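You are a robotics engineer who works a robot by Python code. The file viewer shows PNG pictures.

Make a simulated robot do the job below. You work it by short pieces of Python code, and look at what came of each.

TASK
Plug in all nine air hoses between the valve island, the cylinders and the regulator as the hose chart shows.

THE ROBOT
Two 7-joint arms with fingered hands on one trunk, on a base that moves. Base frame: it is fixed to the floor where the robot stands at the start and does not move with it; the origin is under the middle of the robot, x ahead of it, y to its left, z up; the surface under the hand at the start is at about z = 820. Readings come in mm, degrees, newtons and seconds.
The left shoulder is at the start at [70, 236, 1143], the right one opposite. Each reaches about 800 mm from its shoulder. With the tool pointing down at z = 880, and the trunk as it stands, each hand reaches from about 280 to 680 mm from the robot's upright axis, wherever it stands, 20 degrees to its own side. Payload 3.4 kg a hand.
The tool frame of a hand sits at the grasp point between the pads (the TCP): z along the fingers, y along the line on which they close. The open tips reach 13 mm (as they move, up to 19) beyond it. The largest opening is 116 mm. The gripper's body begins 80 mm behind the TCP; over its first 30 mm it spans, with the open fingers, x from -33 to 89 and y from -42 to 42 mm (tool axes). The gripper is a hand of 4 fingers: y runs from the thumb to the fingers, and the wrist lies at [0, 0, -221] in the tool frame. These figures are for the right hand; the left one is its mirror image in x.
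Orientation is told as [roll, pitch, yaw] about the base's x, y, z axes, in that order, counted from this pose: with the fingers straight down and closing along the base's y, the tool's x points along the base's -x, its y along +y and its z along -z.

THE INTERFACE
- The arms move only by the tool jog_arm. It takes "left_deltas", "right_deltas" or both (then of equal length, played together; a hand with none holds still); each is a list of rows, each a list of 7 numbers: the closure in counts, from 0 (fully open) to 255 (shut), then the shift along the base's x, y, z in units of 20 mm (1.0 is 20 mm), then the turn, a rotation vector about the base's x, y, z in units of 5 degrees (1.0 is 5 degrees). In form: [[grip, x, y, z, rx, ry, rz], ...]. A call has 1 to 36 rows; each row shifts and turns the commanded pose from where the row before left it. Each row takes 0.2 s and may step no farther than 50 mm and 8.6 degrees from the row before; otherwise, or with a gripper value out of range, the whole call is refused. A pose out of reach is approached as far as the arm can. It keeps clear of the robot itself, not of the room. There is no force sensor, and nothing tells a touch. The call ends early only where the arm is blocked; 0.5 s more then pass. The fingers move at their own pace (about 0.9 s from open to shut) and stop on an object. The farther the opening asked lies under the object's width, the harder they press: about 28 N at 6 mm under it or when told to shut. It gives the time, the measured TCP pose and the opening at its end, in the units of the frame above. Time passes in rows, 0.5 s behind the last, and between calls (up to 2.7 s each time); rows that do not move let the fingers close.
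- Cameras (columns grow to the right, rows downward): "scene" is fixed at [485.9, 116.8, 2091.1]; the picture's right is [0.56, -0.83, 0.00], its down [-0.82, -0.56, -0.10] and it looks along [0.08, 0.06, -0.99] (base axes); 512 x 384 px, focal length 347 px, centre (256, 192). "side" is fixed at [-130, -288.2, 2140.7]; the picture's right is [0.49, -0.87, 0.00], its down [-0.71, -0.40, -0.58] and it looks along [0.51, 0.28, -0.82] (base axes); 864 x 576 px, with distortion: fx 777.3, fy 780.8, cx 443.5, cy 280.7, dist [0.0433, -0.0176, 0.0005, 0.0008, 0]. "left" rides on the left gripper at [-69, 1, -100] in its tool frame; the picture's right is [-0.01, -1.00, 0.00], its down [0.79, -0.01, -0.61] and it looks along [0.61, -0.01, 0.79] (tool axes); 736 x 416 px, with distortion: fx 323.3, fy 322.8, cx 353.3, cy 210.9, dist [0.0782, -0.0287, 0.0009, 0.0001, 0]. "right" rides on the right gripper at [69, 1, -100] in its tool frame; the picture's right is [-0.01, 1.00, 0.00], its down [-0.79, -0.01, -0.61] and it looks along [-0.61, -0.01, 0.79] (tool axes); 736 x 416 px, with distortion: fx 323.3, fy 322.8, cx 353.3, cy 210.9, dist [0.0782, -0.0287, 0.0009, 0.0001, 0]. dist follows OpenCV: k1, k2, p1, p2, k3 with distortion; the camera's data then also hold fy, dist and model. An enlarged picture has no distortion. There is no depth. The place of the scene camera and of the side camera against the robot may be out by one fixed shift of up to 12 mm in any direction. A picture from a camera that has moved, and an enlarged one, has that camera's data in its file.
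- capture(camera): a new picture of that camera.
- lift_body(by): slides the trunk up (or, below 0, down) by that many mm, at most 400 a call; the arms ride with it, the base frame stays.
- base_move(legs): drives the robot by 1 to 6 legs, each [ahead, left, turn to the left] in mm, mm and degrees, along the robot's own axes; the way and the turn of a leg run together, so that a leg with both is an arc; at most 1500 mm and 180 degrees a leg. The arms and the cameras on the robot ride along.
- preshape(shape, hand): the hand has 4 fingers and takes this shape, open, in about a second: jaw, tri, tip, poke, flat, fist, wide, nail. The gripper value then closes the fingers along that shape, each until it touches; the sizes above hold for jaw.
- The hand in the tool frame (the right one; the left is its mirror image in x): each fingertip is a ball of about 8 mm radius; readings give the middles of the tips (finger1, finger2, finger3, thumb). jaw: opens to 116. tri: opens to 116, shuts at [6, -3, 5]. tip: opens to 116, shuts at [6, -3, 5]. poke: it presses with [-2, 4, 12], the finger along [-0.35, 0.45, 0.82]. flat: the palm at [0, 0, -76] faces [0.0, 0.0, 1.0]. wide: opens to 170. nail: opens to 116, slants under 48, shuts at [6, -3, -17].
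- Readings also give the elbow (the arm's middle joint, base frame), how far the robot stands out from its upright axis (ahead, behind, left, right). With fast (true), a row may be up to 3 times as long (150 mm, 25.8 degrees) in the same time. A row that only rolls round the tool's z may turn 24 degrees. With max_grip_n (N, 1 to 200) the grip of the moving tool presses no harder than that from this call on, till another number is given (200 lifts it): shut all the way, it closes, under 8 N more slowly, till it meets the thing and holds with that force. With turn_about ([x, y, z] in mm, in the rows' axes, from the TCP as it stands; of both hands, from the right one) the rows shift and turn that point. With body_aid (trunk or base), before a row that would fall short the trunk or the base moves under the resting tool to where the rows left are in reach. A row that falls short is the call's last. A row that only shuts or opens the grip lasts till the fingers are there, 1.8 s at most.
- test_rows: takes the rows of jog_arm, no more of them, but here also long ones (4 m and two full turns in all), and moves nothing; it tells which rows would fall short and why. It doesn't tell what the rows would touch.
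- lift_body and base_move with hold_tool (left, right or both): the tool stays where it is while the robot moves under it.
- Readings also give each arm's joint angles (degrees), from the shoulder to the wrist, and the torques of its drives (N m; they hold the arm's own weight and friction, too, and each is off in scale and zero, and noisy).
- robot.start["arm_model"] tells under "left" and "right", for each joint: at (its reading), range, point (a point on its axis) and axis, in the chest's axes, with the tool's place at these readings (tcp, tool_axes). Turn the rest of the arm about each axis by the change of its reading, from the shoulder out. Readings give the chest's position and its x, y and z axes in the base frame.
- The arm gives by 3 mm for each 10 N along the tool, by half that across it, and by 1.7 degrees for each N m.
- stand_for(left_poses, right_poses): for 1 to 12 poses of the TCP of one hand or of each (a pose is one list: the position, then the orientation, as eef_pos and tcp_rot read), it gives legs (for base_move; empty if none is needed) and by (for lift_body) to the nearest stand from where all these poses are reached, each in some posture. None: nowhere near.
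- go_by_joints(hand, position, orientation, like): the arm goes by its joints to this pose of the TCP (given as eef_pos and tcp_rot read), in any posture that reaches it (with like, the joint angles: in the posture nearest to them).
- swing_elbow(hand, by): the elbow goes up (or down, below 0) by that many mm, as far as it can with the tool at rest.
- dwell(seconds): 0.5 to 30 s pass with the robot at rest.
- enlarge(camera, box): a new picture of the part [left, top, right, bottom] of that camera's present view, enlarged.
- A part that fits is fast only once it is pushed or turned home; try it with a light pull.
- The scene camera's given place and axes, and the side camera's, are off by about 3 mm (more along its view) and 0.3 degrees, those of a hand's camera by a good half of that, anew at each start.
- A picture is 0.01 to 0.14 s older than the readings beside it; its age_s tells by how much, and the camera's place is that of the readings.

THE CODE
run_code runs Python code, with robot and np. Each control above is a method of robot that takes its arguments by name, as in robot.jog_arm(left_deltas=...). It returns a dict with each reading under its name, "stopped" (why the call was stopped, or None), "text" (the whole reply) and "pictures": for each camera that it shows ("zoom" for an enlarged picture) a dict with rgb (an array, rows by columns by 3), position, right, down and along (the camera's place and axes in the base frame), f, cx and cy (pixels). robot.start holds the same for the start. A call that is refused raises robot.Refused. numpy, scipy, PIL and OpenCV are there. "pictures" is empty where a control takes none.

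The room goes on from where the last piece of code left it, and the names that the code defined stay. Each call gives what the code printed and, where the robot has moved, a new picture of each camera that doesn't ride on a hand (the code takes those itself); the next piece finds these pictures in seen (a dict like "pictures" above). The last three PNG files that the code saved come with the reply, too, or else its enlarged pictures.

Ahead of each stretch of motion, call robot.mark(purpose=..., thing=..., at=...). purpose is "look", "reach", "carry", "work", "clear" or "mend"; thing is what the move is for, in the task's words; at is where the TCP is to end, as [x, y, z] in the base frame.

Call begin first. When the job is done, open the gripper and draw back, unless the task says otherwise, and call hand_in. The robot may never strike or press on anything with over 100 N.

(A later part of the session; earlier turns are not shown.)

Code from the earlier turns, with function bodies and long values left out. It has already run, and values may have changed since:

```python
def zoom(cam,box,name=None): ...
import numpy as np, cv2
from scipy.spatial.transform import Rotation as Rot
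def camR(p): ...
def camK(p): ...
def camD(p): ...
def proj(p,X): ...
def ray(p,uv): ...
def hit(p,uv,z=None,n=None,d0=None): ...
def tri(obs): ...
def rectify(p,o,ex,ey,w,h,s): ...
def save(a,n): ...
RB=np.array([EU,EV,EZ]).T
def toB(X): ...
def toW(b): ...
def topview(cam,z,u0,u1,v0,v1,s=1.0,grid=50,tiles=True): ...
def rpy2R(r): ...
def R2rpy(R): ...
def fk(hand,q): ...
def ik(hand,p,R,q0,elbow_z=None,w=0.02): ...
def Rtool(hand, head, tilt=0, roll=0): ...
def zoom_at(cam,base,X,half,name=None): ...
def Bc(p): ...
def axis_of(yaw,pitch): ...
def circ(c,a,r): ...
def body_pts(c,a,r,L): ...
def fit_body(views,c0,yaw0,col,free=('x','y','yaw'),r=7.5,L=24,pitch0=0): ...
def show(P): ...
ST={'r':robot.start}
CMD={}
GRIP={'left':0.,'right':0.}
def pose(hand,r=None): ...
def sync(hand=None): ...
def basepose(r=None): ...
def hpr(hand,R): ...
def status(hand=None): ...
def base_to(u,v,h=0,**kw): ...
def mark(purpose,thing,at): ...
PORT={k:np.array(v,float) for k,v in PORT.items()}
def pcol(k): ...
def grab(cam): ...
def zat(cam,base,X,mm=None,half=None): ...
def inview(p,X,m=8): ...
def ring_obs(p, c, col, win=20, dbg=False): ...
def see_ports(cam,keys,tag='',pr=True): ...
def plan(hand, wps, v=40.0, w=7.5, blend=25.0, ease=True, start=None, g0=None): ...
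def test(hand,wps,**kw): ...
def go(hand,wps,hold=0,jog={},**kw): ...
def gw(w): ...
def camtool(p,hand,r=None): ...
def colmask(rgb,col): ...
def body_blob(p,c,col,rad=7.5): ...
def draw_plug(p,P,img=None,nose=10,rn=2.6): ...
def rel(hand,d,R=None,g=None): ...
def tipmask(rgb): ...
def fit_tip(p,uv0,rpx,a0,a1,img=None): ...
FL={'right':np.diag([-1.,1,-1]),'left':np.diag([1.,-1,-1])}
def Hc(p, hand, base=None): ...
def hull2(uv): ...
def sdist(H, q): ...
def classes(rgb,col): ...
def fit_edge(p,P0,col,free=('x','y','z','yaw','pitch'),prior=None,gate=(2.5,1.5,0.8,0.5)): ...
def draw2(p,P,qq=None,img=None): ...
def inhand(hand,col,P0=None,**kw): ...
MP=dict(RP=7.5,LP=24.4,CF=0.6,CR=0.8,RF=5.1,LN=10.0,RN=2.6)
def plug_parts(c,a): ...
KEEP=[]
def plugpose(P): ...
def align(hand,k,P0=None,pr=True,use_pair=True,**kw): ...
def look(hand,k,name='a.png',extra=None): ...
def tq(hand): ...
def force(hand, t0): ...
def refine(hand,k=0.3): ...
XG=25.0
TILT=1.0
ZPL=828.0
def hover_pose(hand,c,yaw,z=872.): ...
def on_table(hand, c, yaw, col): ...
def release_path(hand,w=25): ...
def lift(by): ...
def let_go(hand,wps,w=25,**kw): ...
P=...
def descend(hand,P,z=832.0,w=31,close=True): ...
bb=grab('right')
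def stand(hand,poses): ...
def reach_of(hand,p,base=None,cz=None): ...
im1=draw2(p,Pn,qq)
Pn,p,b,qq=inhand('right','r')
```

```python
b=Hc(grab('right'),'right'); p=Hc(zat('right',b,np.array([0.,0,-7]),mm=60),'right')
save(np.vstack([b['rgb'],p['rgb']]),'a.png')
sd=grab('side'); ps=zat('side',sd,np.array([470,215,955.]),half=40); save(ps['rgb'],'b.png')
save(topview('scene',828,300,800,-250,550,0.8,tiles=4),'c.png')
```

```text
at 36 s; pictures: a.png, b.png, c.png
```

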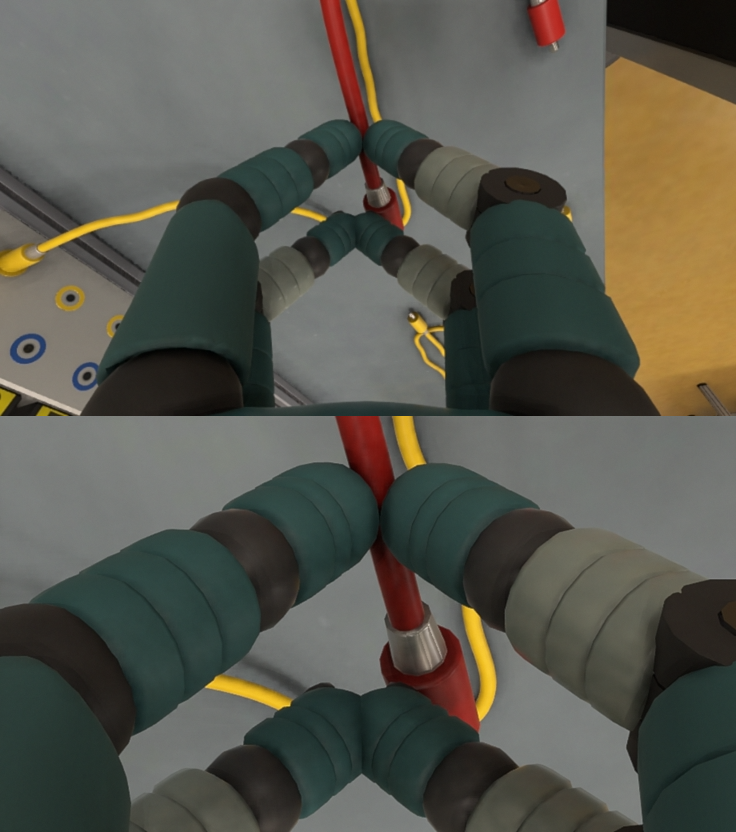

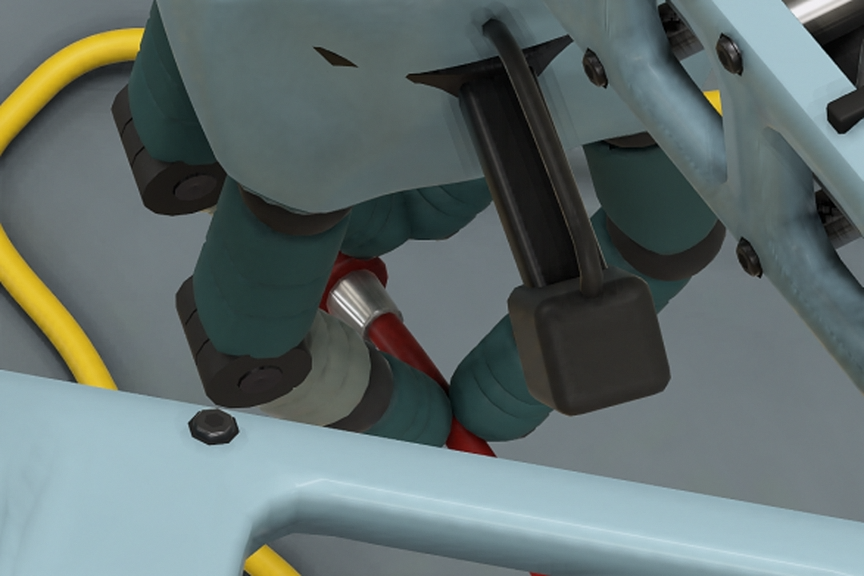

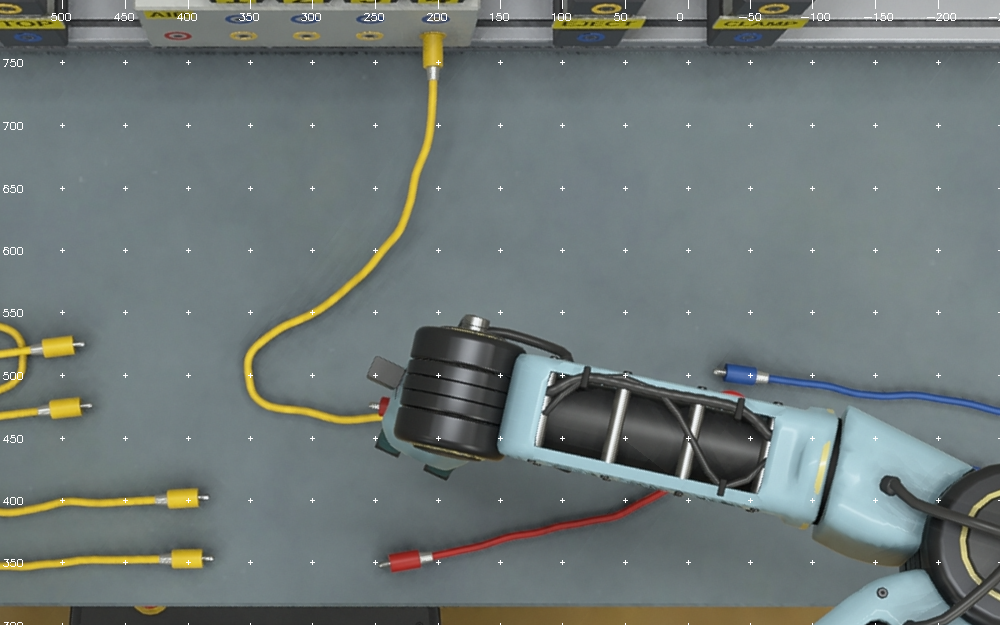

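```python
mark('mend','red hose plug',[590,385,848])
Rr=Rtool('right',25,0)
wps=[([560,340,915],Rtool('right',35,0)),([590,385,870],Rr),([590,385,847],Rr)]
r=test('right',wps,v=28)
if 'every row' in r['text']:
    rows,end,g,_=plan('right',wps,v=28,blend=15); rows+=[[gw(40),0,0,0,0,0,0]]
    ST['r']=robot.jog_arm(right_deltas=rows); CMD['right']=end; GRIP['right']=gw(40)
    status('right'); print(ST['r']['right_fingertips'],refine('right'))
    b=grab('right'); save(b['rgb'],'a.png')
```

```text
11 rows: every row is in reach
right fingertips at the last pose, as now bent (base frame): [[663.0, 178.0, 840.0], [702.0, 176.0, 844.0], [703.0, 168.0, 845.0], [665.0, 163.0, 840.0]]
t 39.2 stopped None base [145.5 382.3  -0.6] chest z 1254.8
right [589.1 385.2 846.8] head,tilt,roll [25.4 -0.1  0. ] w 41.1 err [-0.9  0.2 -0.2] q [74, 11, -104, 80, 77, -71, -43] elbow [ 475.  122. 1171.]
[[19.0, 28.3, 4.1], [-18.3, 27.9, 4.4], [-19.3, -27.6, 3.5], [18.8, -27.4, 4.2]] [-1.6  0.7 -1.1]
at 40 s; pictures: scene, side, a.png
```

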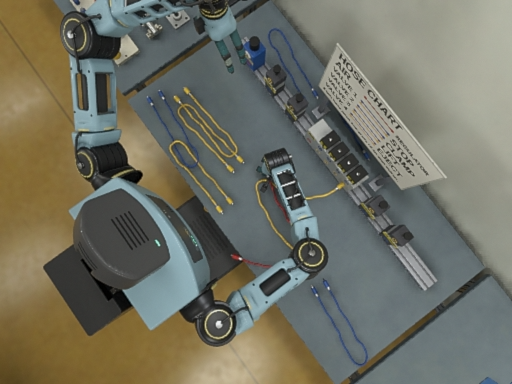

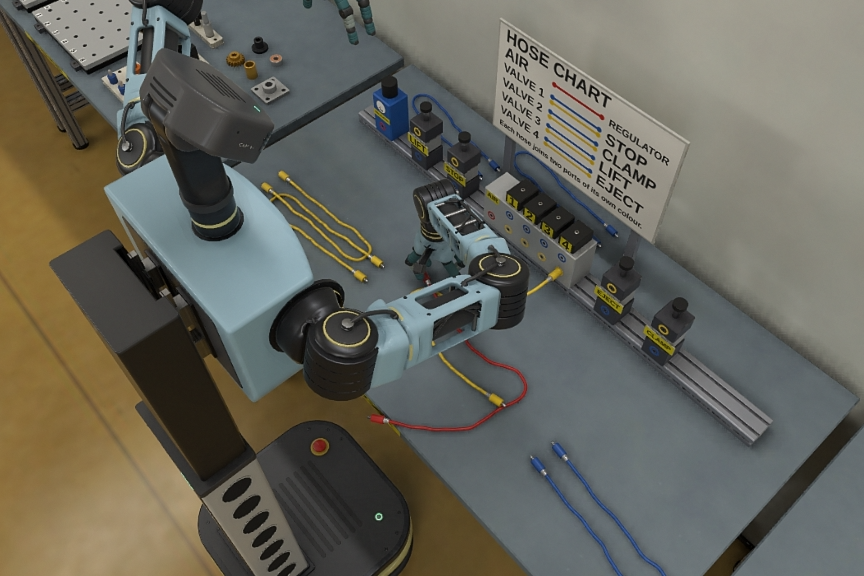

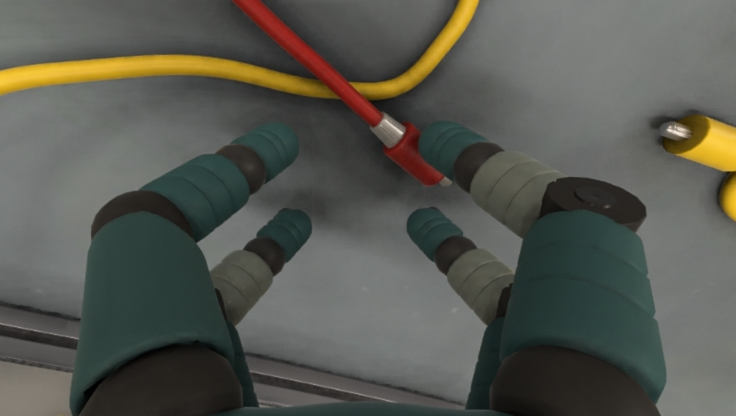

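```python
save(topview('side',828,280,800,-150,550,0.7,tiles=4),'b.png')
save(topview('scene',828,280,800,-150,550,0.7,tiles=4),'c.png')
bb=grab('right'); c=hit(bb,(418,153),z=828); print(c)
P=on_table('right',c,65,'r')
```

```text
[569.40220589 407.05709176 828.        ]
plug {'x': 574.34, 'y': 401.4, 'z': 828.0, 'yaw': 60.34, 'pitch': 0.0, 'r': 7.5, 'L': 23.7, 'rms': 1.54} free z 816.3
at 40 s; pictures: b.png, c.png, a.png
```

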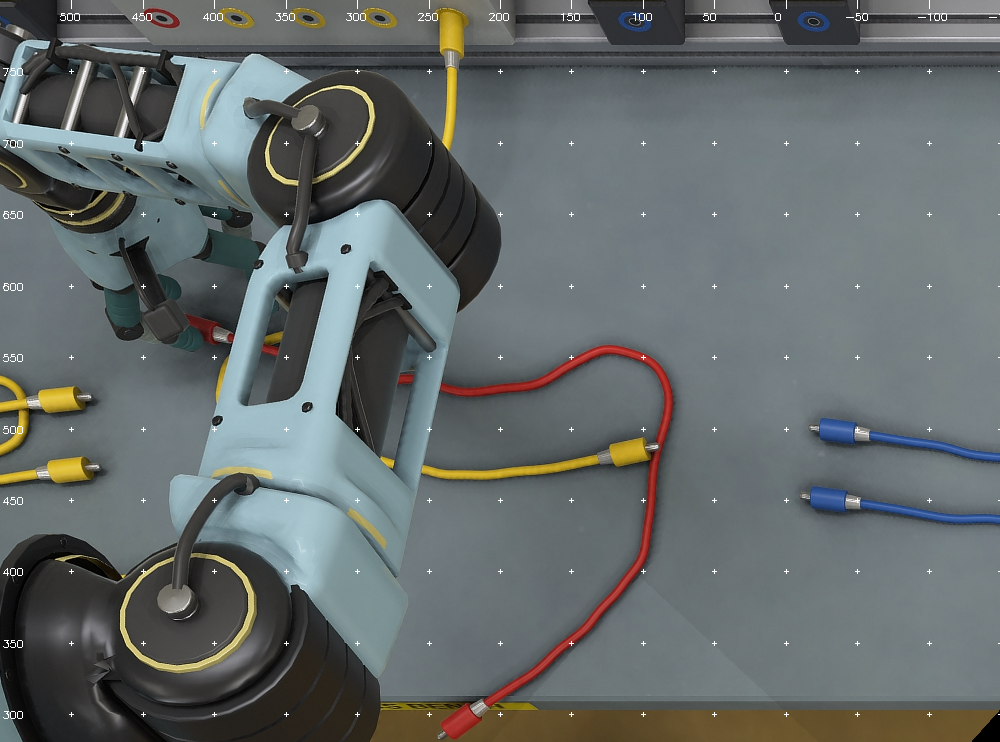

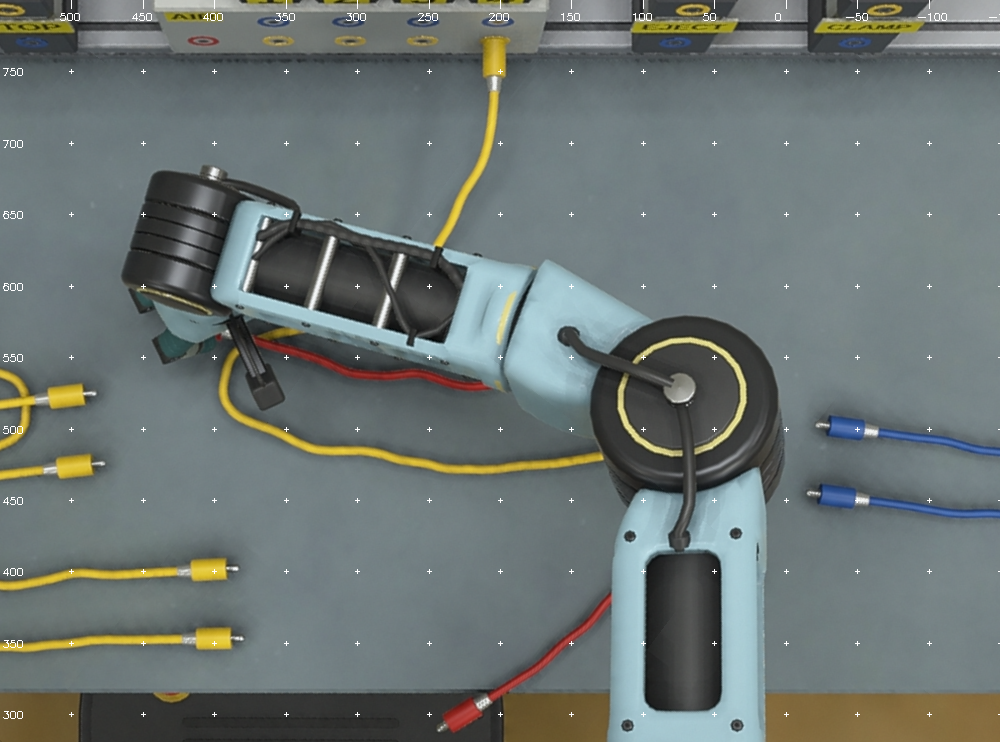

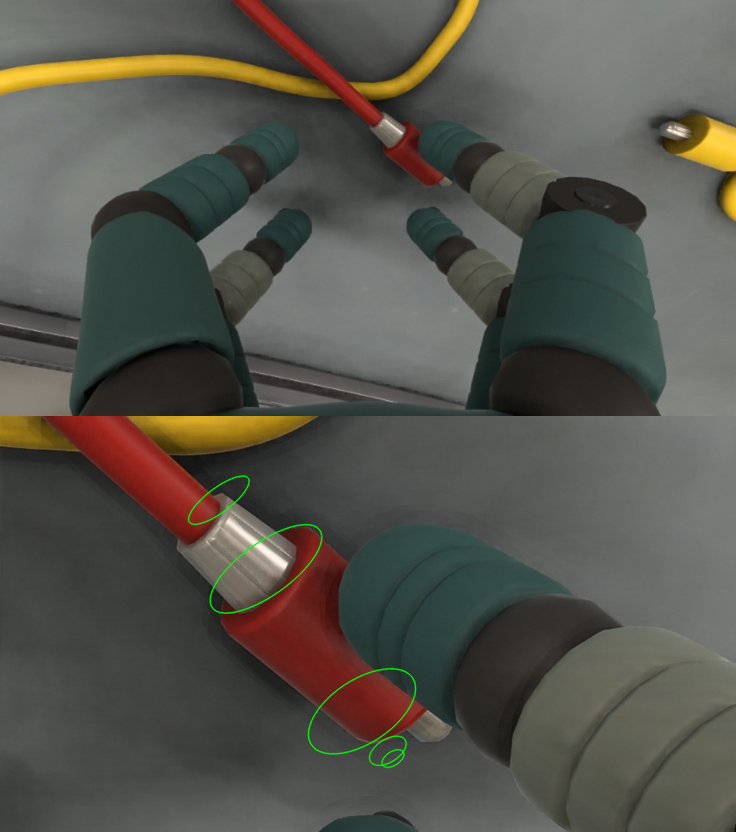

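```python
def believed(hand,q):
    t,R=CMD[hand]; M=pose(hand)[1]@FL[hand]; q=Hc(q,hand); q['position']=t+M@q['position']
    for k in('right','down','along'): q[k]=M@q[k]
    return q
def handtop(hand,c,half=90,z=824,s=0.25,tips=None):
    b=believed(hand,grab(hand))
    im=topview(b,z,c[0]-half,c[0]+half,c[1]-half,c[1]+half,s,grid=20,tiles=False)
    if tips is not None:
        for q in tips: cv2.circle(im,(int((c[1]+half-q[1])/s),int((c[0]+half-q[0])/s)),int(8/s),(0,255,0),1)
    return im
def tips_at(c,yaw,w=31):
    a=axis_of(yaw,0); n=np.array([-a[1],a[0],0]); c=np.array([c[0],c[1],0.])
    return [c+a*(x-XG)+n*y for x in(19,-19) for y in(w/2+8,-w/2-8)]
def on_table(hand,c,yaw,col,free=('x','y','yaw'),pitch=0,z=None,img=True):
    b=believed(hand,grab(hand)); c=np.array([c[0],c[1],z or ZPL]); p=believed(hand,zat(hand,b,c,mm=45))
    try:
        P0=fit_body([p],c,yaw,col,('x','y','yaw'),r=7.5,L=23.7)
    except Exception as e: P0=dict(rms=9)
    if P0['rms']>0.5: P0=dict(x=c[0],y=c[1],z=c[2],yaw=yaw,pitch=pitch); gate=(5,3,2,1.2,0.8,0.5)
    else: gate=(1.5,0.8,0.5)
    P0={k:P0[k] for k in('x','y','z','yaw','pitch')}
    P,qq=fit_edge(p,P0,col,free=free,gate=gate)
    Pz,_=fit_edge(p,P,col,gate=(1,0.5))
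    print('plug',show(P),'free z,pitch',round(Pz['z'],1),round(Pz['pitch'],1)); KEEP.append(('table',ST['r'],p))
    if img: save(np.vstack([b['rgb'],draw2(p,P,qq)]),'a.png')
    return P
P=on_table('right',[570,405],70,'r')
save(handtop('right',[570,390],tips=tips_at([P['x'],P['y']],P['yaw'])),'b.png')
```

```text
plug {'x': 572.83, 'y': 403.27, 'z': 828.0, 'yaw': 74.09, 'pitch': 0.0, 'rms': 0.17, 'n': 185.0} free z,pitch 831.2 -3.7
at 40 s; pictures: a.png, b.png
```

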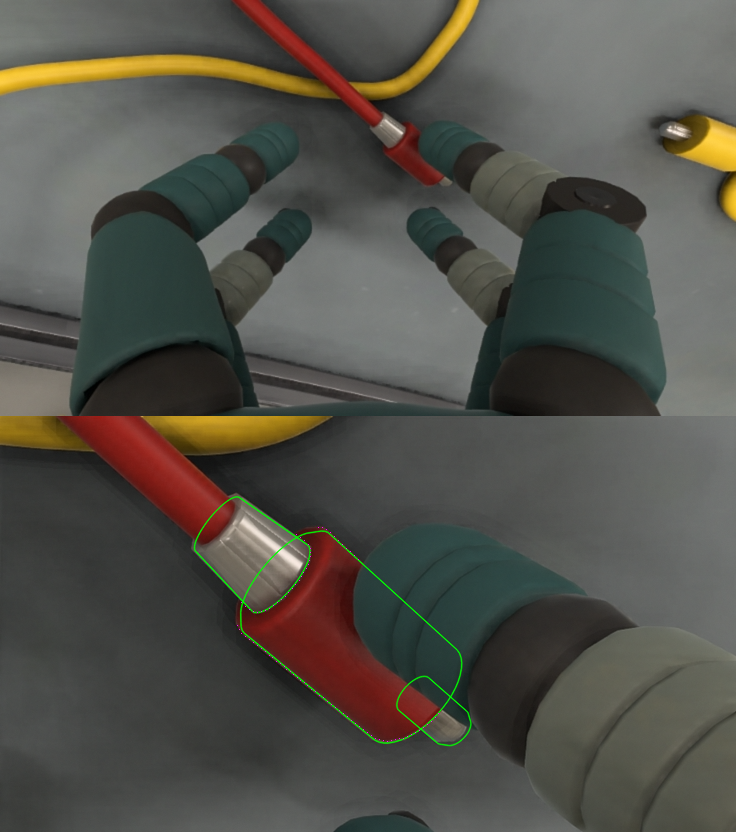

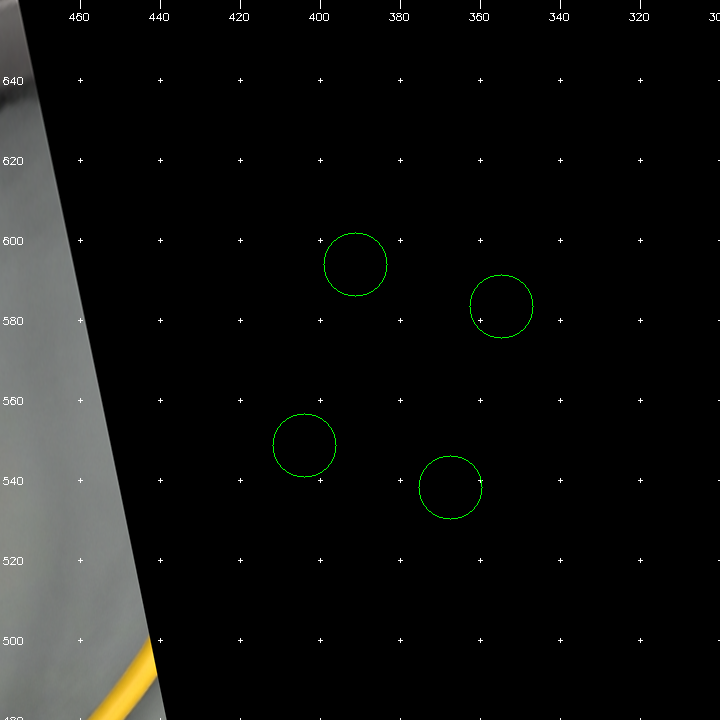

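```python
def topB(b,c,half=90,z=824,s=0.25,tips=None,grid=20):
    n=int(2*half/s); im=np.ascontiguousarray(rectify(b,[c[0]+half,c[1]+half,z],[0,-1,0],[-1,0,0],n,n,s))
    px=lambda q:(int((c[1]+half-q[1])/s),int((c[0]+half-q[0])/s))
    for v in np.arange(np.ceil((c[1]-half)/grid)*grid,c[1]+half,grid):
        cv2.putText(im,str(int(v)),(px([0,v])[0]-12,12),0,0.35,(255,255,255),1)
        for u in np.arange(np.ceil((c[0]-half)/grid)*grid,c[0]+half,grid):
            cv2.drawMarker(im,px([u,v]),(255,255,255),0,4,1); cv2.putText(im,str(int(u)),(2,px([u,v])[1]+4),0,0.35,(255,255,255),1)
    for q in tips or []: cv2.circle(im,px(q),int(8/s),(0,255,0),1)
    return im
def handtop(hand,c,**kw): return topB(believed(hand,grab(hand)),c,**kw)
save(handtop('right',[570,380],half=80,tips=tips_at([P['x'],P['y']],P['yaw'])),'b.png')
```

```text
at 40 s; pictures: b.png
```

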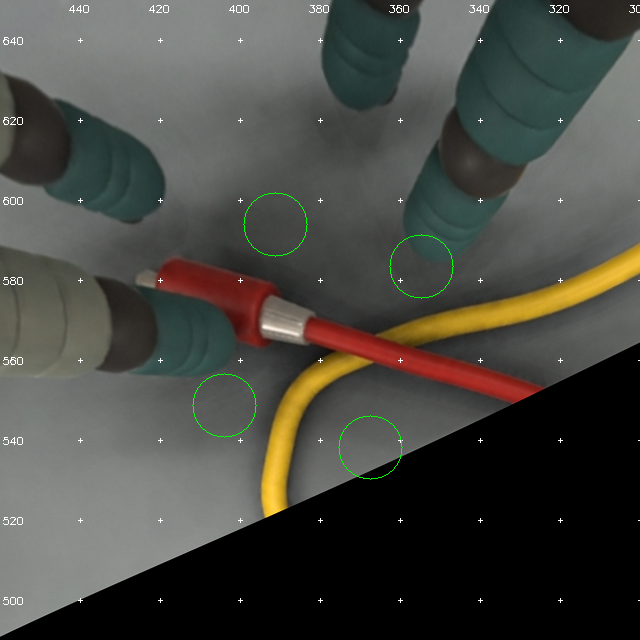

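```python
TILT=0.0
def closerow(w): return [float(gw(w)),0,0,0,0,0,0]
g,Rg=hover_pose('right',[P['x']-0.8,P['y']-0.3],P['yaw'],834.2)
mark('mend','red hose plug',g)
p0,Rc=CMD['right']
go('right',[(p0+[-3,0,14],Rc),(g+[0,0,24],Rg,gw(31)),(g,Rg)],v=18,blend=8)
t1=tq('right'); status('right'); print(ST['r']['right_fingertips'],t1)
Pn,p,b,qq=inhand('right','r'); print(show(Pn))
save(np.vstack([b['rgb'],draw2(p,Pn,qq)]),'a.png')
```

```text
t 42.1 stopped None base [145.5 382.3  -0.6] chest z 1254.7
right [566.2 378.8 834. ] head,tilt,roll [74.2 -0.2  0.1] w 31.1 err [ 1.1 -0.1 -0.2] q [75, 12, -108, 85, 76, -68, -87] elbow [ 475.  115. 1175.]
[[20.0, 22.8, 4.9], [-19.6, 23.2, 4.5], [-19.0, -23.0, 5.8], [19.1, -23.3, 3.8]] [10.39 -1.18  5.47  1.34 -0.08  0.27 -0.07]
{'x': 25.31, 'y': 0.5, 'z': -5.51, 'yaw': -1.14, 'pitch': -1.89, 'rms': 0.12, 'n': 361.0}
at 42 s; pictures: scene, side, a.png
```

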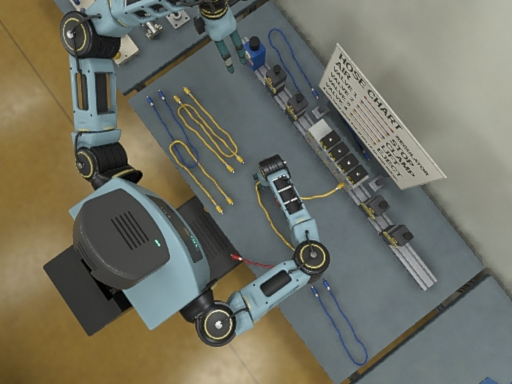

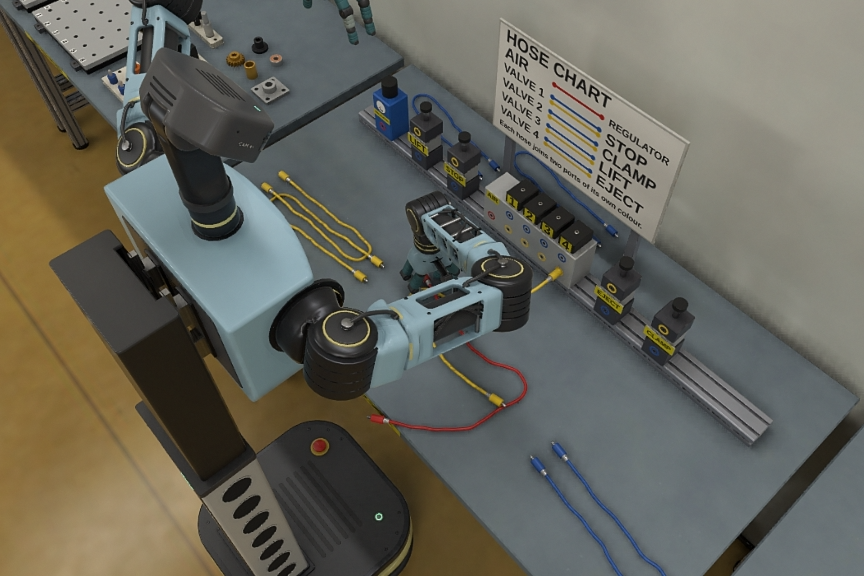

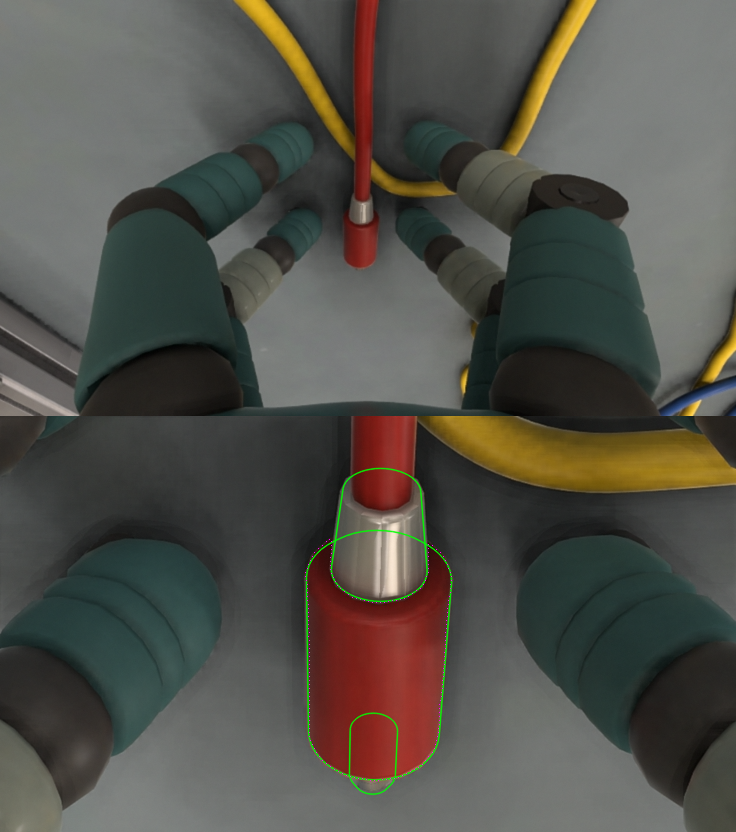

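```python
ST['r']=robot.jog_arm(right_deltas=[closerow(10.5)]); GRIP['right']=gw(10.5)
status('right'); print(ST['r']['right_fingertips'],force('right',t1))
Pn,p,b,qq=inhand('right','r'); print(show(Pn))
save(np.vstack([b['rgb'],draw2(p,Pn,qq)]),'a.png')
```

```text
t 43.6 stopped None base [145.5 382.3  -0.6] chest z 1254.6
right [566.1 378.8 833.5] head,tilt,roll [74.2 -0.2  0.1] w 11.4 err [ 0.9 -0.1 -0.7] q [75, 12, -108, 85, 76, -68, -87] elbow [ 475.  115. 1175.]
[[18.8, 8.4, 3.8], [-19.6, 12.4, 3.5], [-18.5, -14.0, 3.2], [18.9, -10.6, 3.1]] [-0.4 -0.6  1.5]
{'x': 23.74, 'y': -1.55, 'z': -4.7, 'yaw': -0.75, 'pitch': -3.11, 'rms': 0.17, 'n': 274.0}
at 44 s; pictures: scene, side, a.png
```

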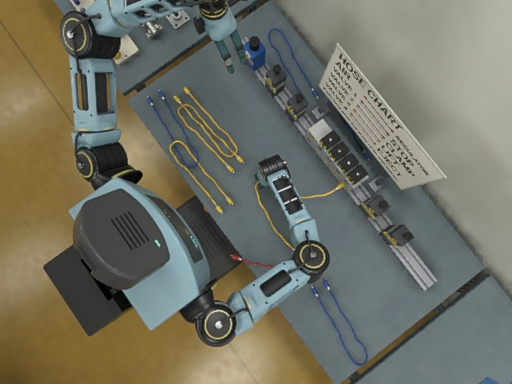

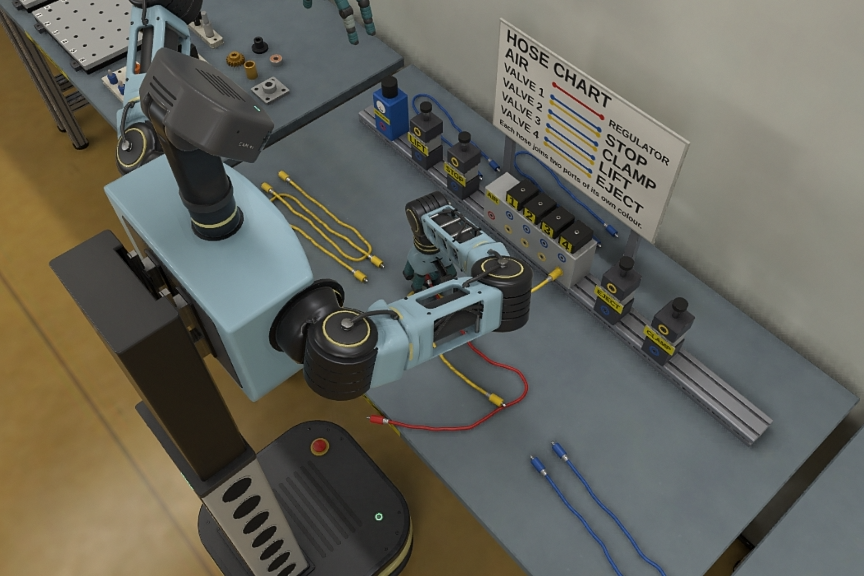

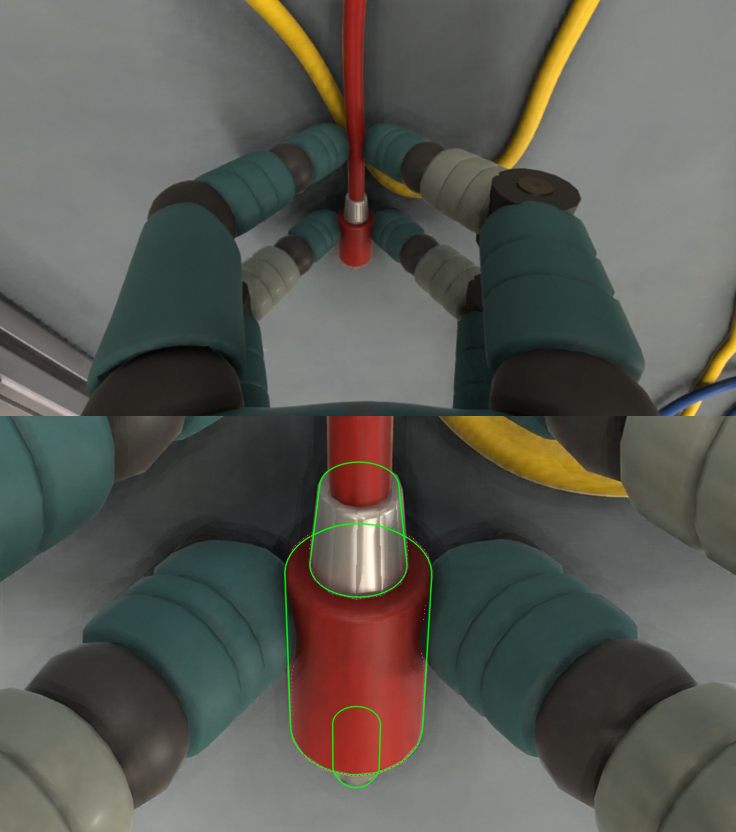

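```python
mark('carry','red hose plug',[696,402,891])
go('right',[rel('right',[1,2,12]),rel('right',[12,4,45],Rtool('right',62,0))],v=14)
status('right'); print(ST['r']['right_fingertips'])
Pn,p,b,qq=inhand('right','r'); print(show(Pn))
save(np.vstack([b['rgb'],draw2(p,Pn,qq)]),'a.png')
```

```text
t 46.3 stopped None base [145.5 382.3  -0.6] chest z 1254.8
right [578.4 384.  878.5] head,tilt,roll [62.3  0.1 -0.2] w 8.7 err [ 1.2  1.1 -0.7] q [79, 13, -105, 87, 80, -72, -76] elbow [ 479.  109. 1196.]
[[18.9, 10.8, 3.1], [-19.3, 14.0, 4.8], [-19.4, -16.0, 4.8], [18.4, -11.7, 4.8]]
{'x': 24.54, 'y': -1.02, 'z': -7.03, 'yaw': -1.13, 'pitch': -4.22, 'rms': 0.17, 'n': 330.0}
at 47 s; pictures: scene, side, a.png
```

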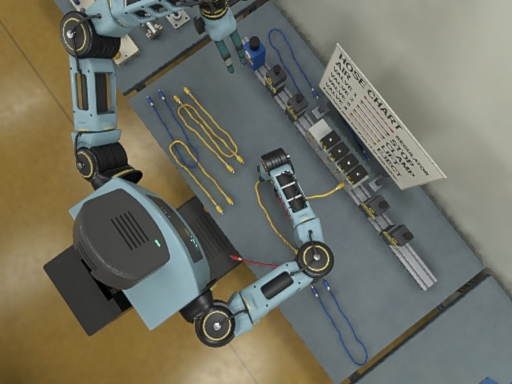

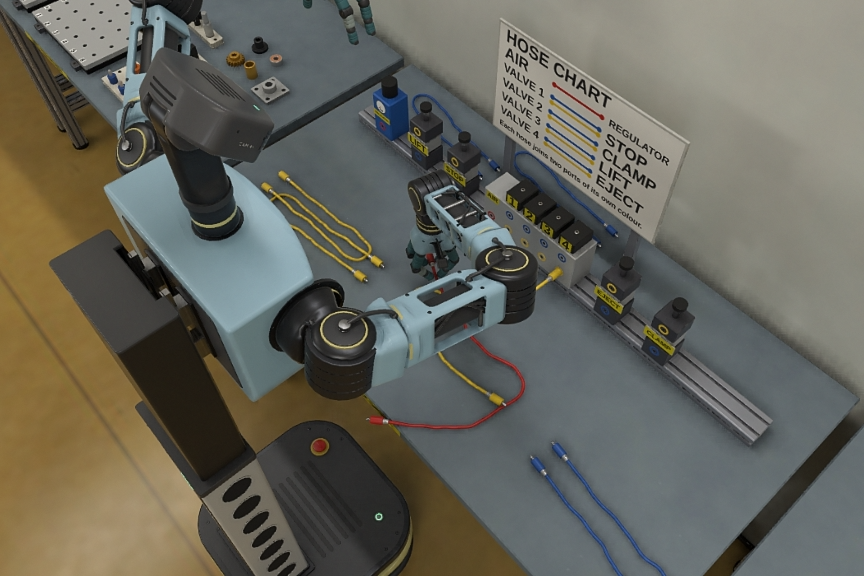

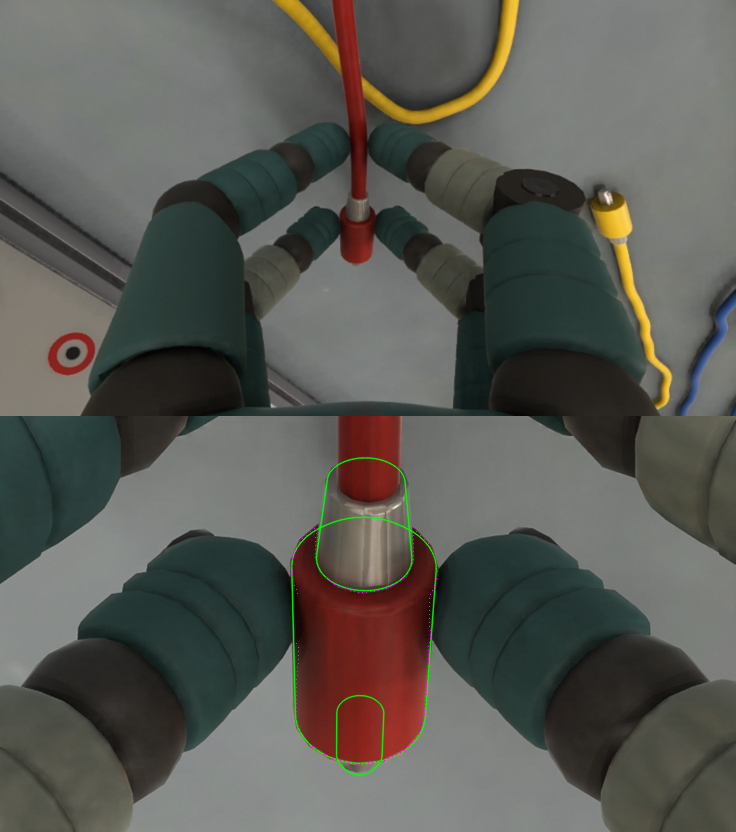

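```python
ST['r']=robot.jog_arm(right_deltas=[[255.,0,0,0,0,0,0]],max_grip_n=18); GRIP['right']=255.
status('right'); print(ST['r']['right_fingertips']); print([l for l in ST['r']['text'].split('\n') if 'grip' in l or 'note' in l])
Pn,p,b,qq=inhand('right','r'); print(show(Pn))
save(np.vstack([b['rgb'],draw2(p,Pn,qq)]),'a.png')
```

```text
t 47.4 stopped None base [145.5 382.3  -0.6] chest z 1254.8
right [578.4 384.1 878.3] head,tilt,roll [62.3  0.1 -0.2] w 9.4 err [ 1.2  1.2 -0.9] q [79, 13, -105, 87, 80, -72, -76] elbow [ 478.  108. 1198.]
[[18.4, 9.0, 2.2], [-19.6, 11.1, 3.5], [-18.9, -12.7, 4.0], [19.4, -10.4, 3.6]]
[]
{'x': 23.63, 'y': -1.25, 'z': -5.27, 'yaw': -0.8, 'pitch': -4.55, 'rms': 0.11, 'n': 238.0}
at 47 s; pictures: scene, side, a.png
```

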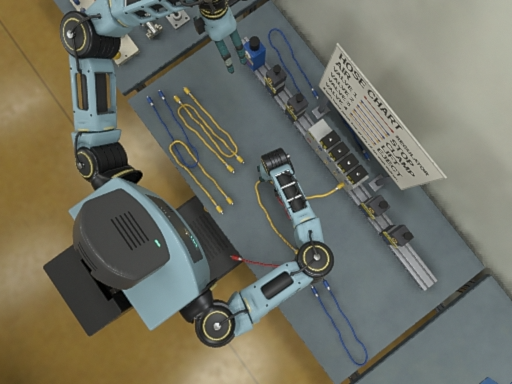

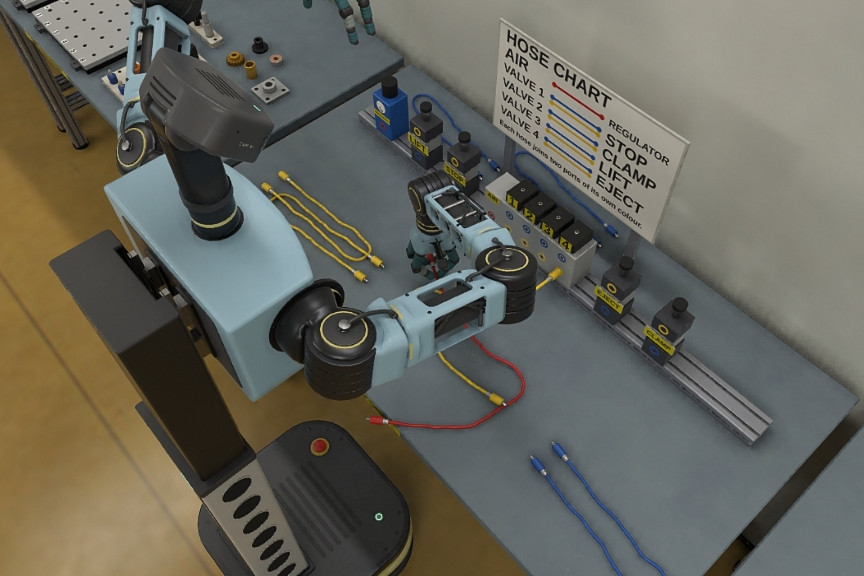

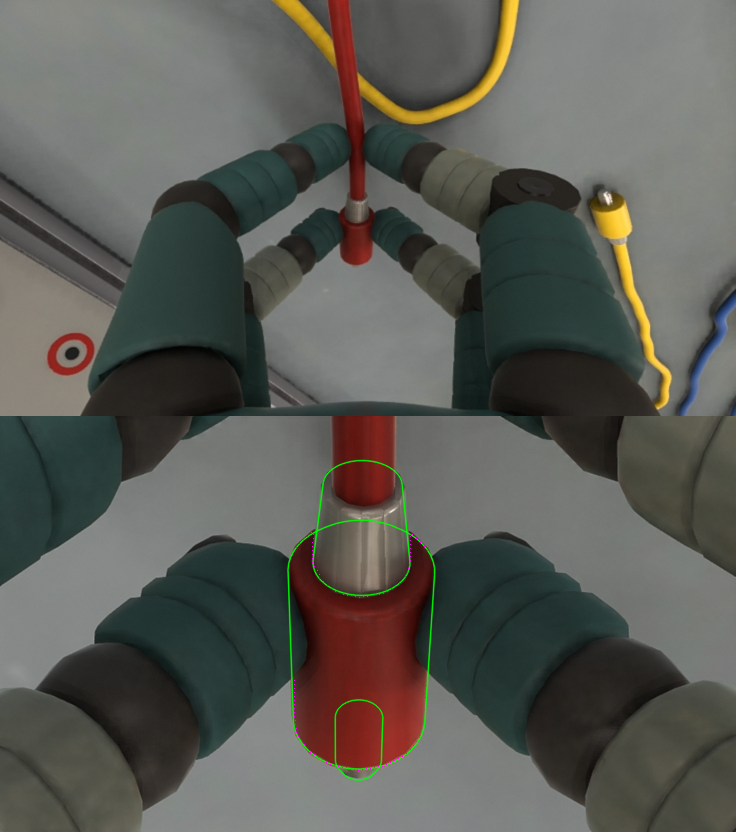

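```python
def base_to(u,v,h=0,**kw):
    b=basepose(); d=np.array([u-b[0],v-b[1]]); a=np.radians(b[2]); dth=np.radians(h-b[2])
    c,s=np.cos(a+dth/2),np.sin(a+dth/2); k=1 if abs(dth)<1e-6 else (dth/2)/np.sin(dth/2)
    leg=[float(k*(c*d[0]+s*d[1])),float(k*(-s*d[0]+c*d[1])),float(np.degrees(dth))]
    old=dict(CMD); ST['r']=robot.base_move(legs=[leg],**kw); b2=basepose()
    Rz=Rot.from_euler('z',b2[2]-b[2],degrees=True).as_matrix()
    for hnd in('left','right'):
        if kw.get('hold_tool') in(hnd,'both'): CMD[hnd]=old[hnd]
        else:
            p=Rz@(old[hnd][0]-[b[0],b[1],0])+[b2[0],b2[1],0]; Rm=pose(hnd)[1]; Rp=Rz@old[hnd][1]
            dyaw=Rot.from_matrix(Rm@Rp.T).as_rotvec()[2]
            CMD[hnd]=(p,Rot.from_rotvec([0,0,dyaw]).as_matrix()@Rp)
        z=CMD[hnd][0][2]; refine(hnd,0.8); CMD[hnd][0][2]=0.7*z+0.3*CMD[hnd][0][2]
    return ST['r']
mark('carry','red hose plug',[696,763,888])
go('right',[([560,400,1010],Rtool('right',40,2))],v=32)
base_to(270,590,15); status()
Pn,p,b,qq=inhand('right','r'); print(show(Pn),ST['r']['right_fingertips'])
save(np.vstack([b['rgb'],draw2(p,Pn,qq)]),'a.png')
```

```text
t 58.6 stopped None base [267.  595.1  15.4] chest z 1252.3
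left [ 645.6  993.4 1291. ] head,tilt,roll [-1.645e+02  1.000e-01  1.000e-01] w 115.8 err [ 1.4 -1.7  0.6] q [128, 48, -97, 80, -68, 115, -55] elbow [ 379. 1056. 1374.]
right [ 662.7  719.9 1011.3] head,tilt,roll [55.9  2.1  0.2] w 9.4 err [ 0.2 -1.6  1.1] q [91, 16, -94, 99, 89, -84, -48] elbow [ 673.  404. 1252.]
{'x': 23.79, 'y': -1.32, 'z': -5.49, 'yaw': -0.68, 'pitch': -4.81, 'rms': 0.14, 'n': 241.0} [[18.4, 9.0, 2.2], [-19.2, 10.9, 3.6], [-18.9, -12.7, 4.0], [18.8, -9.7, 3.9]]
at 59 s; pictures: scene, side, a.png
```

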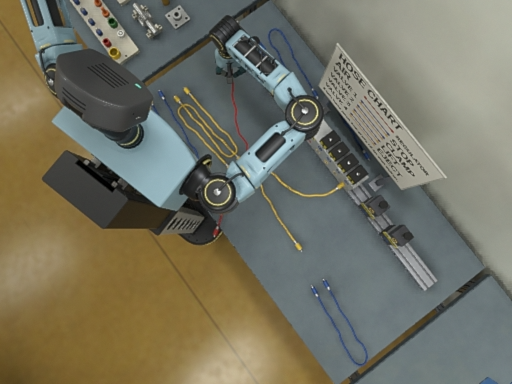

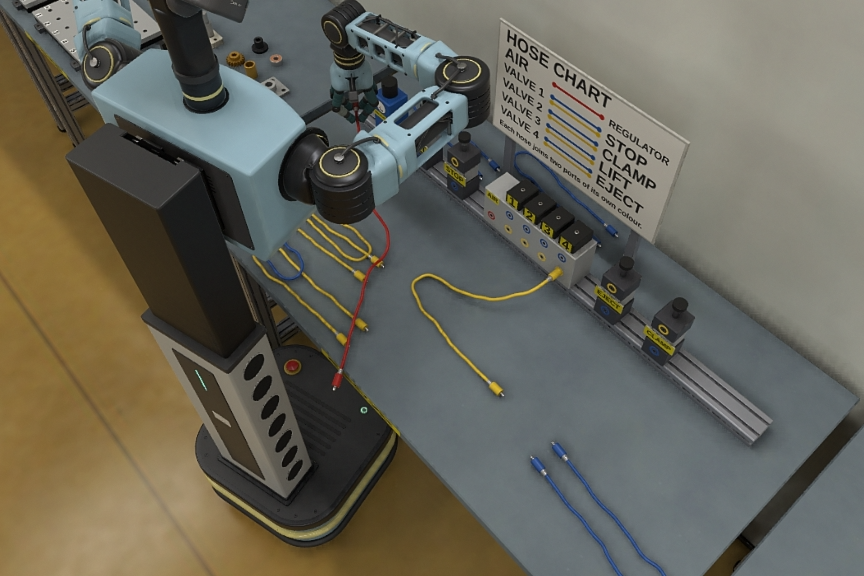

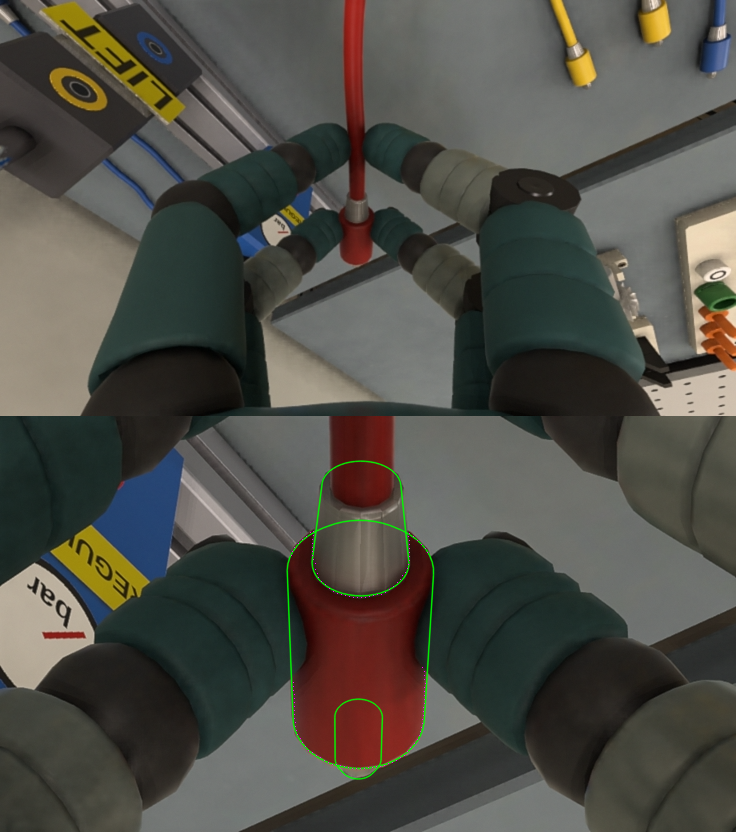

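```python
def pre_pose(hand,k,P,gap=14.,extra_tilt=0.5,min_tilt=0.):
    R=Rtool(hand,-P['yaw'],max(min_tilt,-P['pitch']+extra_tilt)); c,a=plugpose(P)
    tip=R@FL[hand]@(c+a*(MP['LP']/2+MP['LN']))
    return PORT[k]-tip-[gap,0,0],R
pp,pR=pre_pose('right','reg',Pn); print(pp)
wps=[([686,795,1005],Rtool('right',12,4)),(pp+[-6,10,25],pR),(pp,pR)]
r=test('right',wps,v=30)
if 'every row' in r['text']:
    go('right',wps,v=30,blend=18); status('right'); print(refine('right'))
    A=align('right','reg',P0={k:Pn[k] for k in('x','y','z','yaw','pitch')})
    see_ports('right',['LIFTb','LIFTy'],'pre')
    save(np.vstack([A['full'],A['img']]),'a.png'); save(A['ring']['im'],'b.png')
```

```text
[695.2938221  764.03373296 883.08394418]
12 rows: every row is in reach
right fingertips at the last pose, as now bent (base frame): [[890.0, 508.0, 878.0], [927.0, 498.0, 881.0], [920.0, 475.0, 881.0], [885.0, 490.0, 877.0]]
t 61.6 stopped None base [267.  595.1  15.4] chest z 1250.8
right [694.5 762.7 881.8] head,tilt,roll [0.9 5.4 0.2] w 9.3 err [-0.8 -1.4 -1.3] q [80, 2, -104, 76, 78, -73, 2] elbow [ 648.  466. 1195.]
[-0.9 -1.3 -1.2]
plug {'x': 23.38, 'y': -1.36, 'z': -5.28, 'yaw': -1.02, 'pitch': -5.36, 'rms': 0.12, 'n': 230.0} axis yaw,pitch [-0.1 -0. ]
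ring [754.5 762.6 882.6] r 10.45 cov 1.0 scale 1.0 port-nose [15.06 -1.8   2.56]
right LIFTb [754.5 637.6 880.4] 10.57 1.0
at 62 s; pictures: scene, side, a.png, b.png
```

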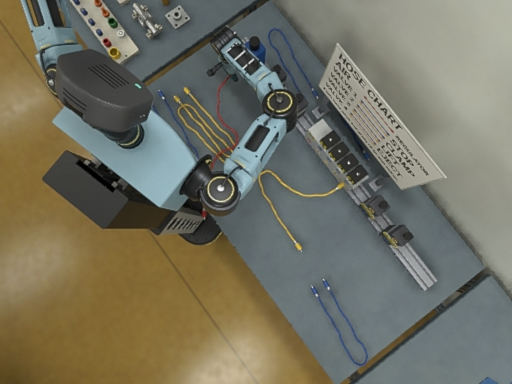

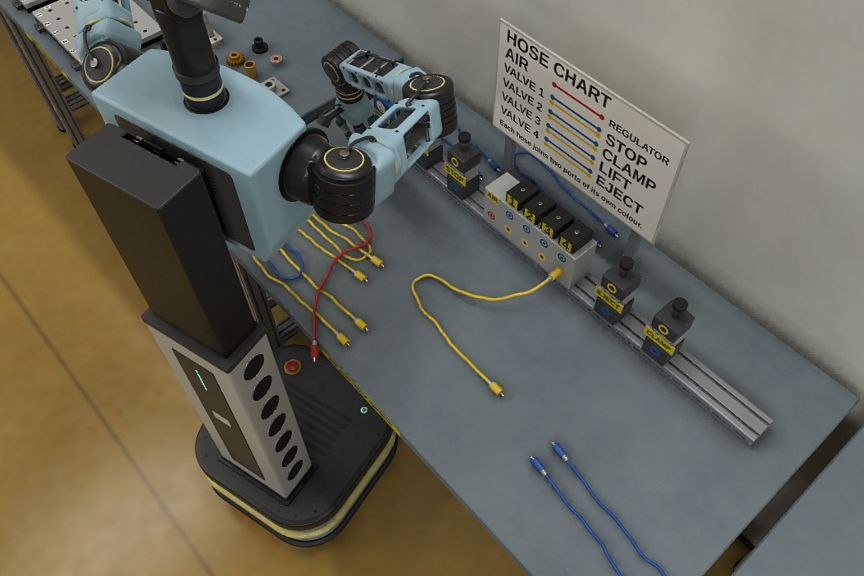

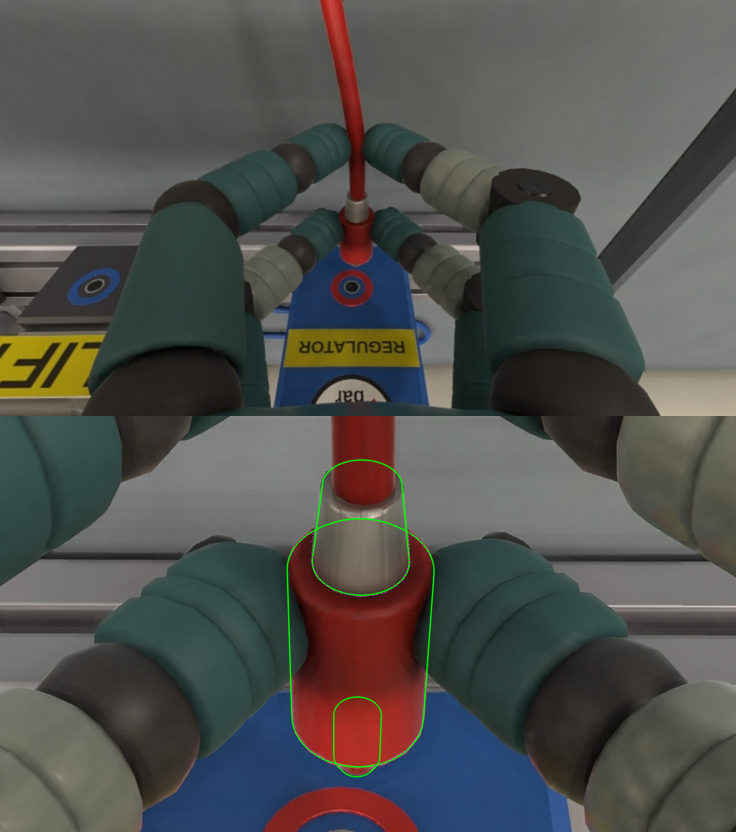

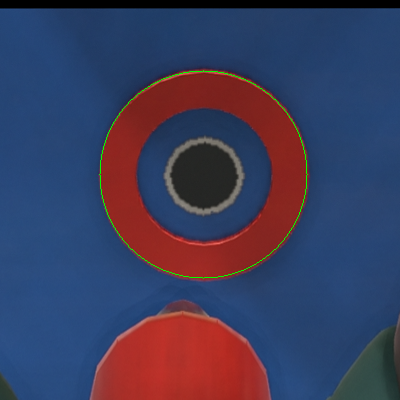

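```python
T0={}
def enter(hand,d,depth=6.,R=None):
    d=np.array(d,float); T0[hand]=tq(hand)
    w1=rel(hand,[max(d[0]-5,0.5),d[1],d[2]],R); w2=rel(hand,[d[0]+depth,d[1],d[2]])
    r1,e1,g,_=plan(hand,[w1],v=6,ease=False); r2,e2,g,_=plan(hand,[w2],v=3.5,ease=False,start=e1)
    ST['r']=robot.jog_arm(**{hand+'_deltas':r1+r2}); CMD[hand]=e2
    if ST['r']['stopped']: print('STOPPED',ST['r']['stopped'])
    status(hand); print(ST['r'][hand+'_fingertips'],'F',force(hand,T0[hand]))
def push(hand,du,v=3.,dv=0,dz=0):
    go(hand,[rel(hand,[du,dv,dz])],v=v,ease=False); F=force(hand,T0[hand]); print('push',du,'F',F,'tcp',pose(hand)[0].round(1),ST['r']['stopped']); return F
mark('work','red hose plug into the regulator',[721,762,885])
enter('right',[15.7,-1.8,2.0])
p1,b=look('right','reg in')
```

```text
t 63.1 stopped None base [266.9 595.   15.4] chest z 1250.5
right [713.3 760.4 885.3] head,tilt,roll [1.  5.2 0.3] w 9.3 err [-3.4 -1.5  0.6] q [80, 2, -104, 72, 78, -73, -2] elbow [ 650.  471. 1196.]
[[18.4, 9.0, 2.2], [-19.2, 10.9, 3.6], [-18.9, -12.7, 4.0], [17.4, -10.3, 3.3]] F [ 5.  -0.5  1.3]
at 63 s; pictures: scene, side, a.png
```

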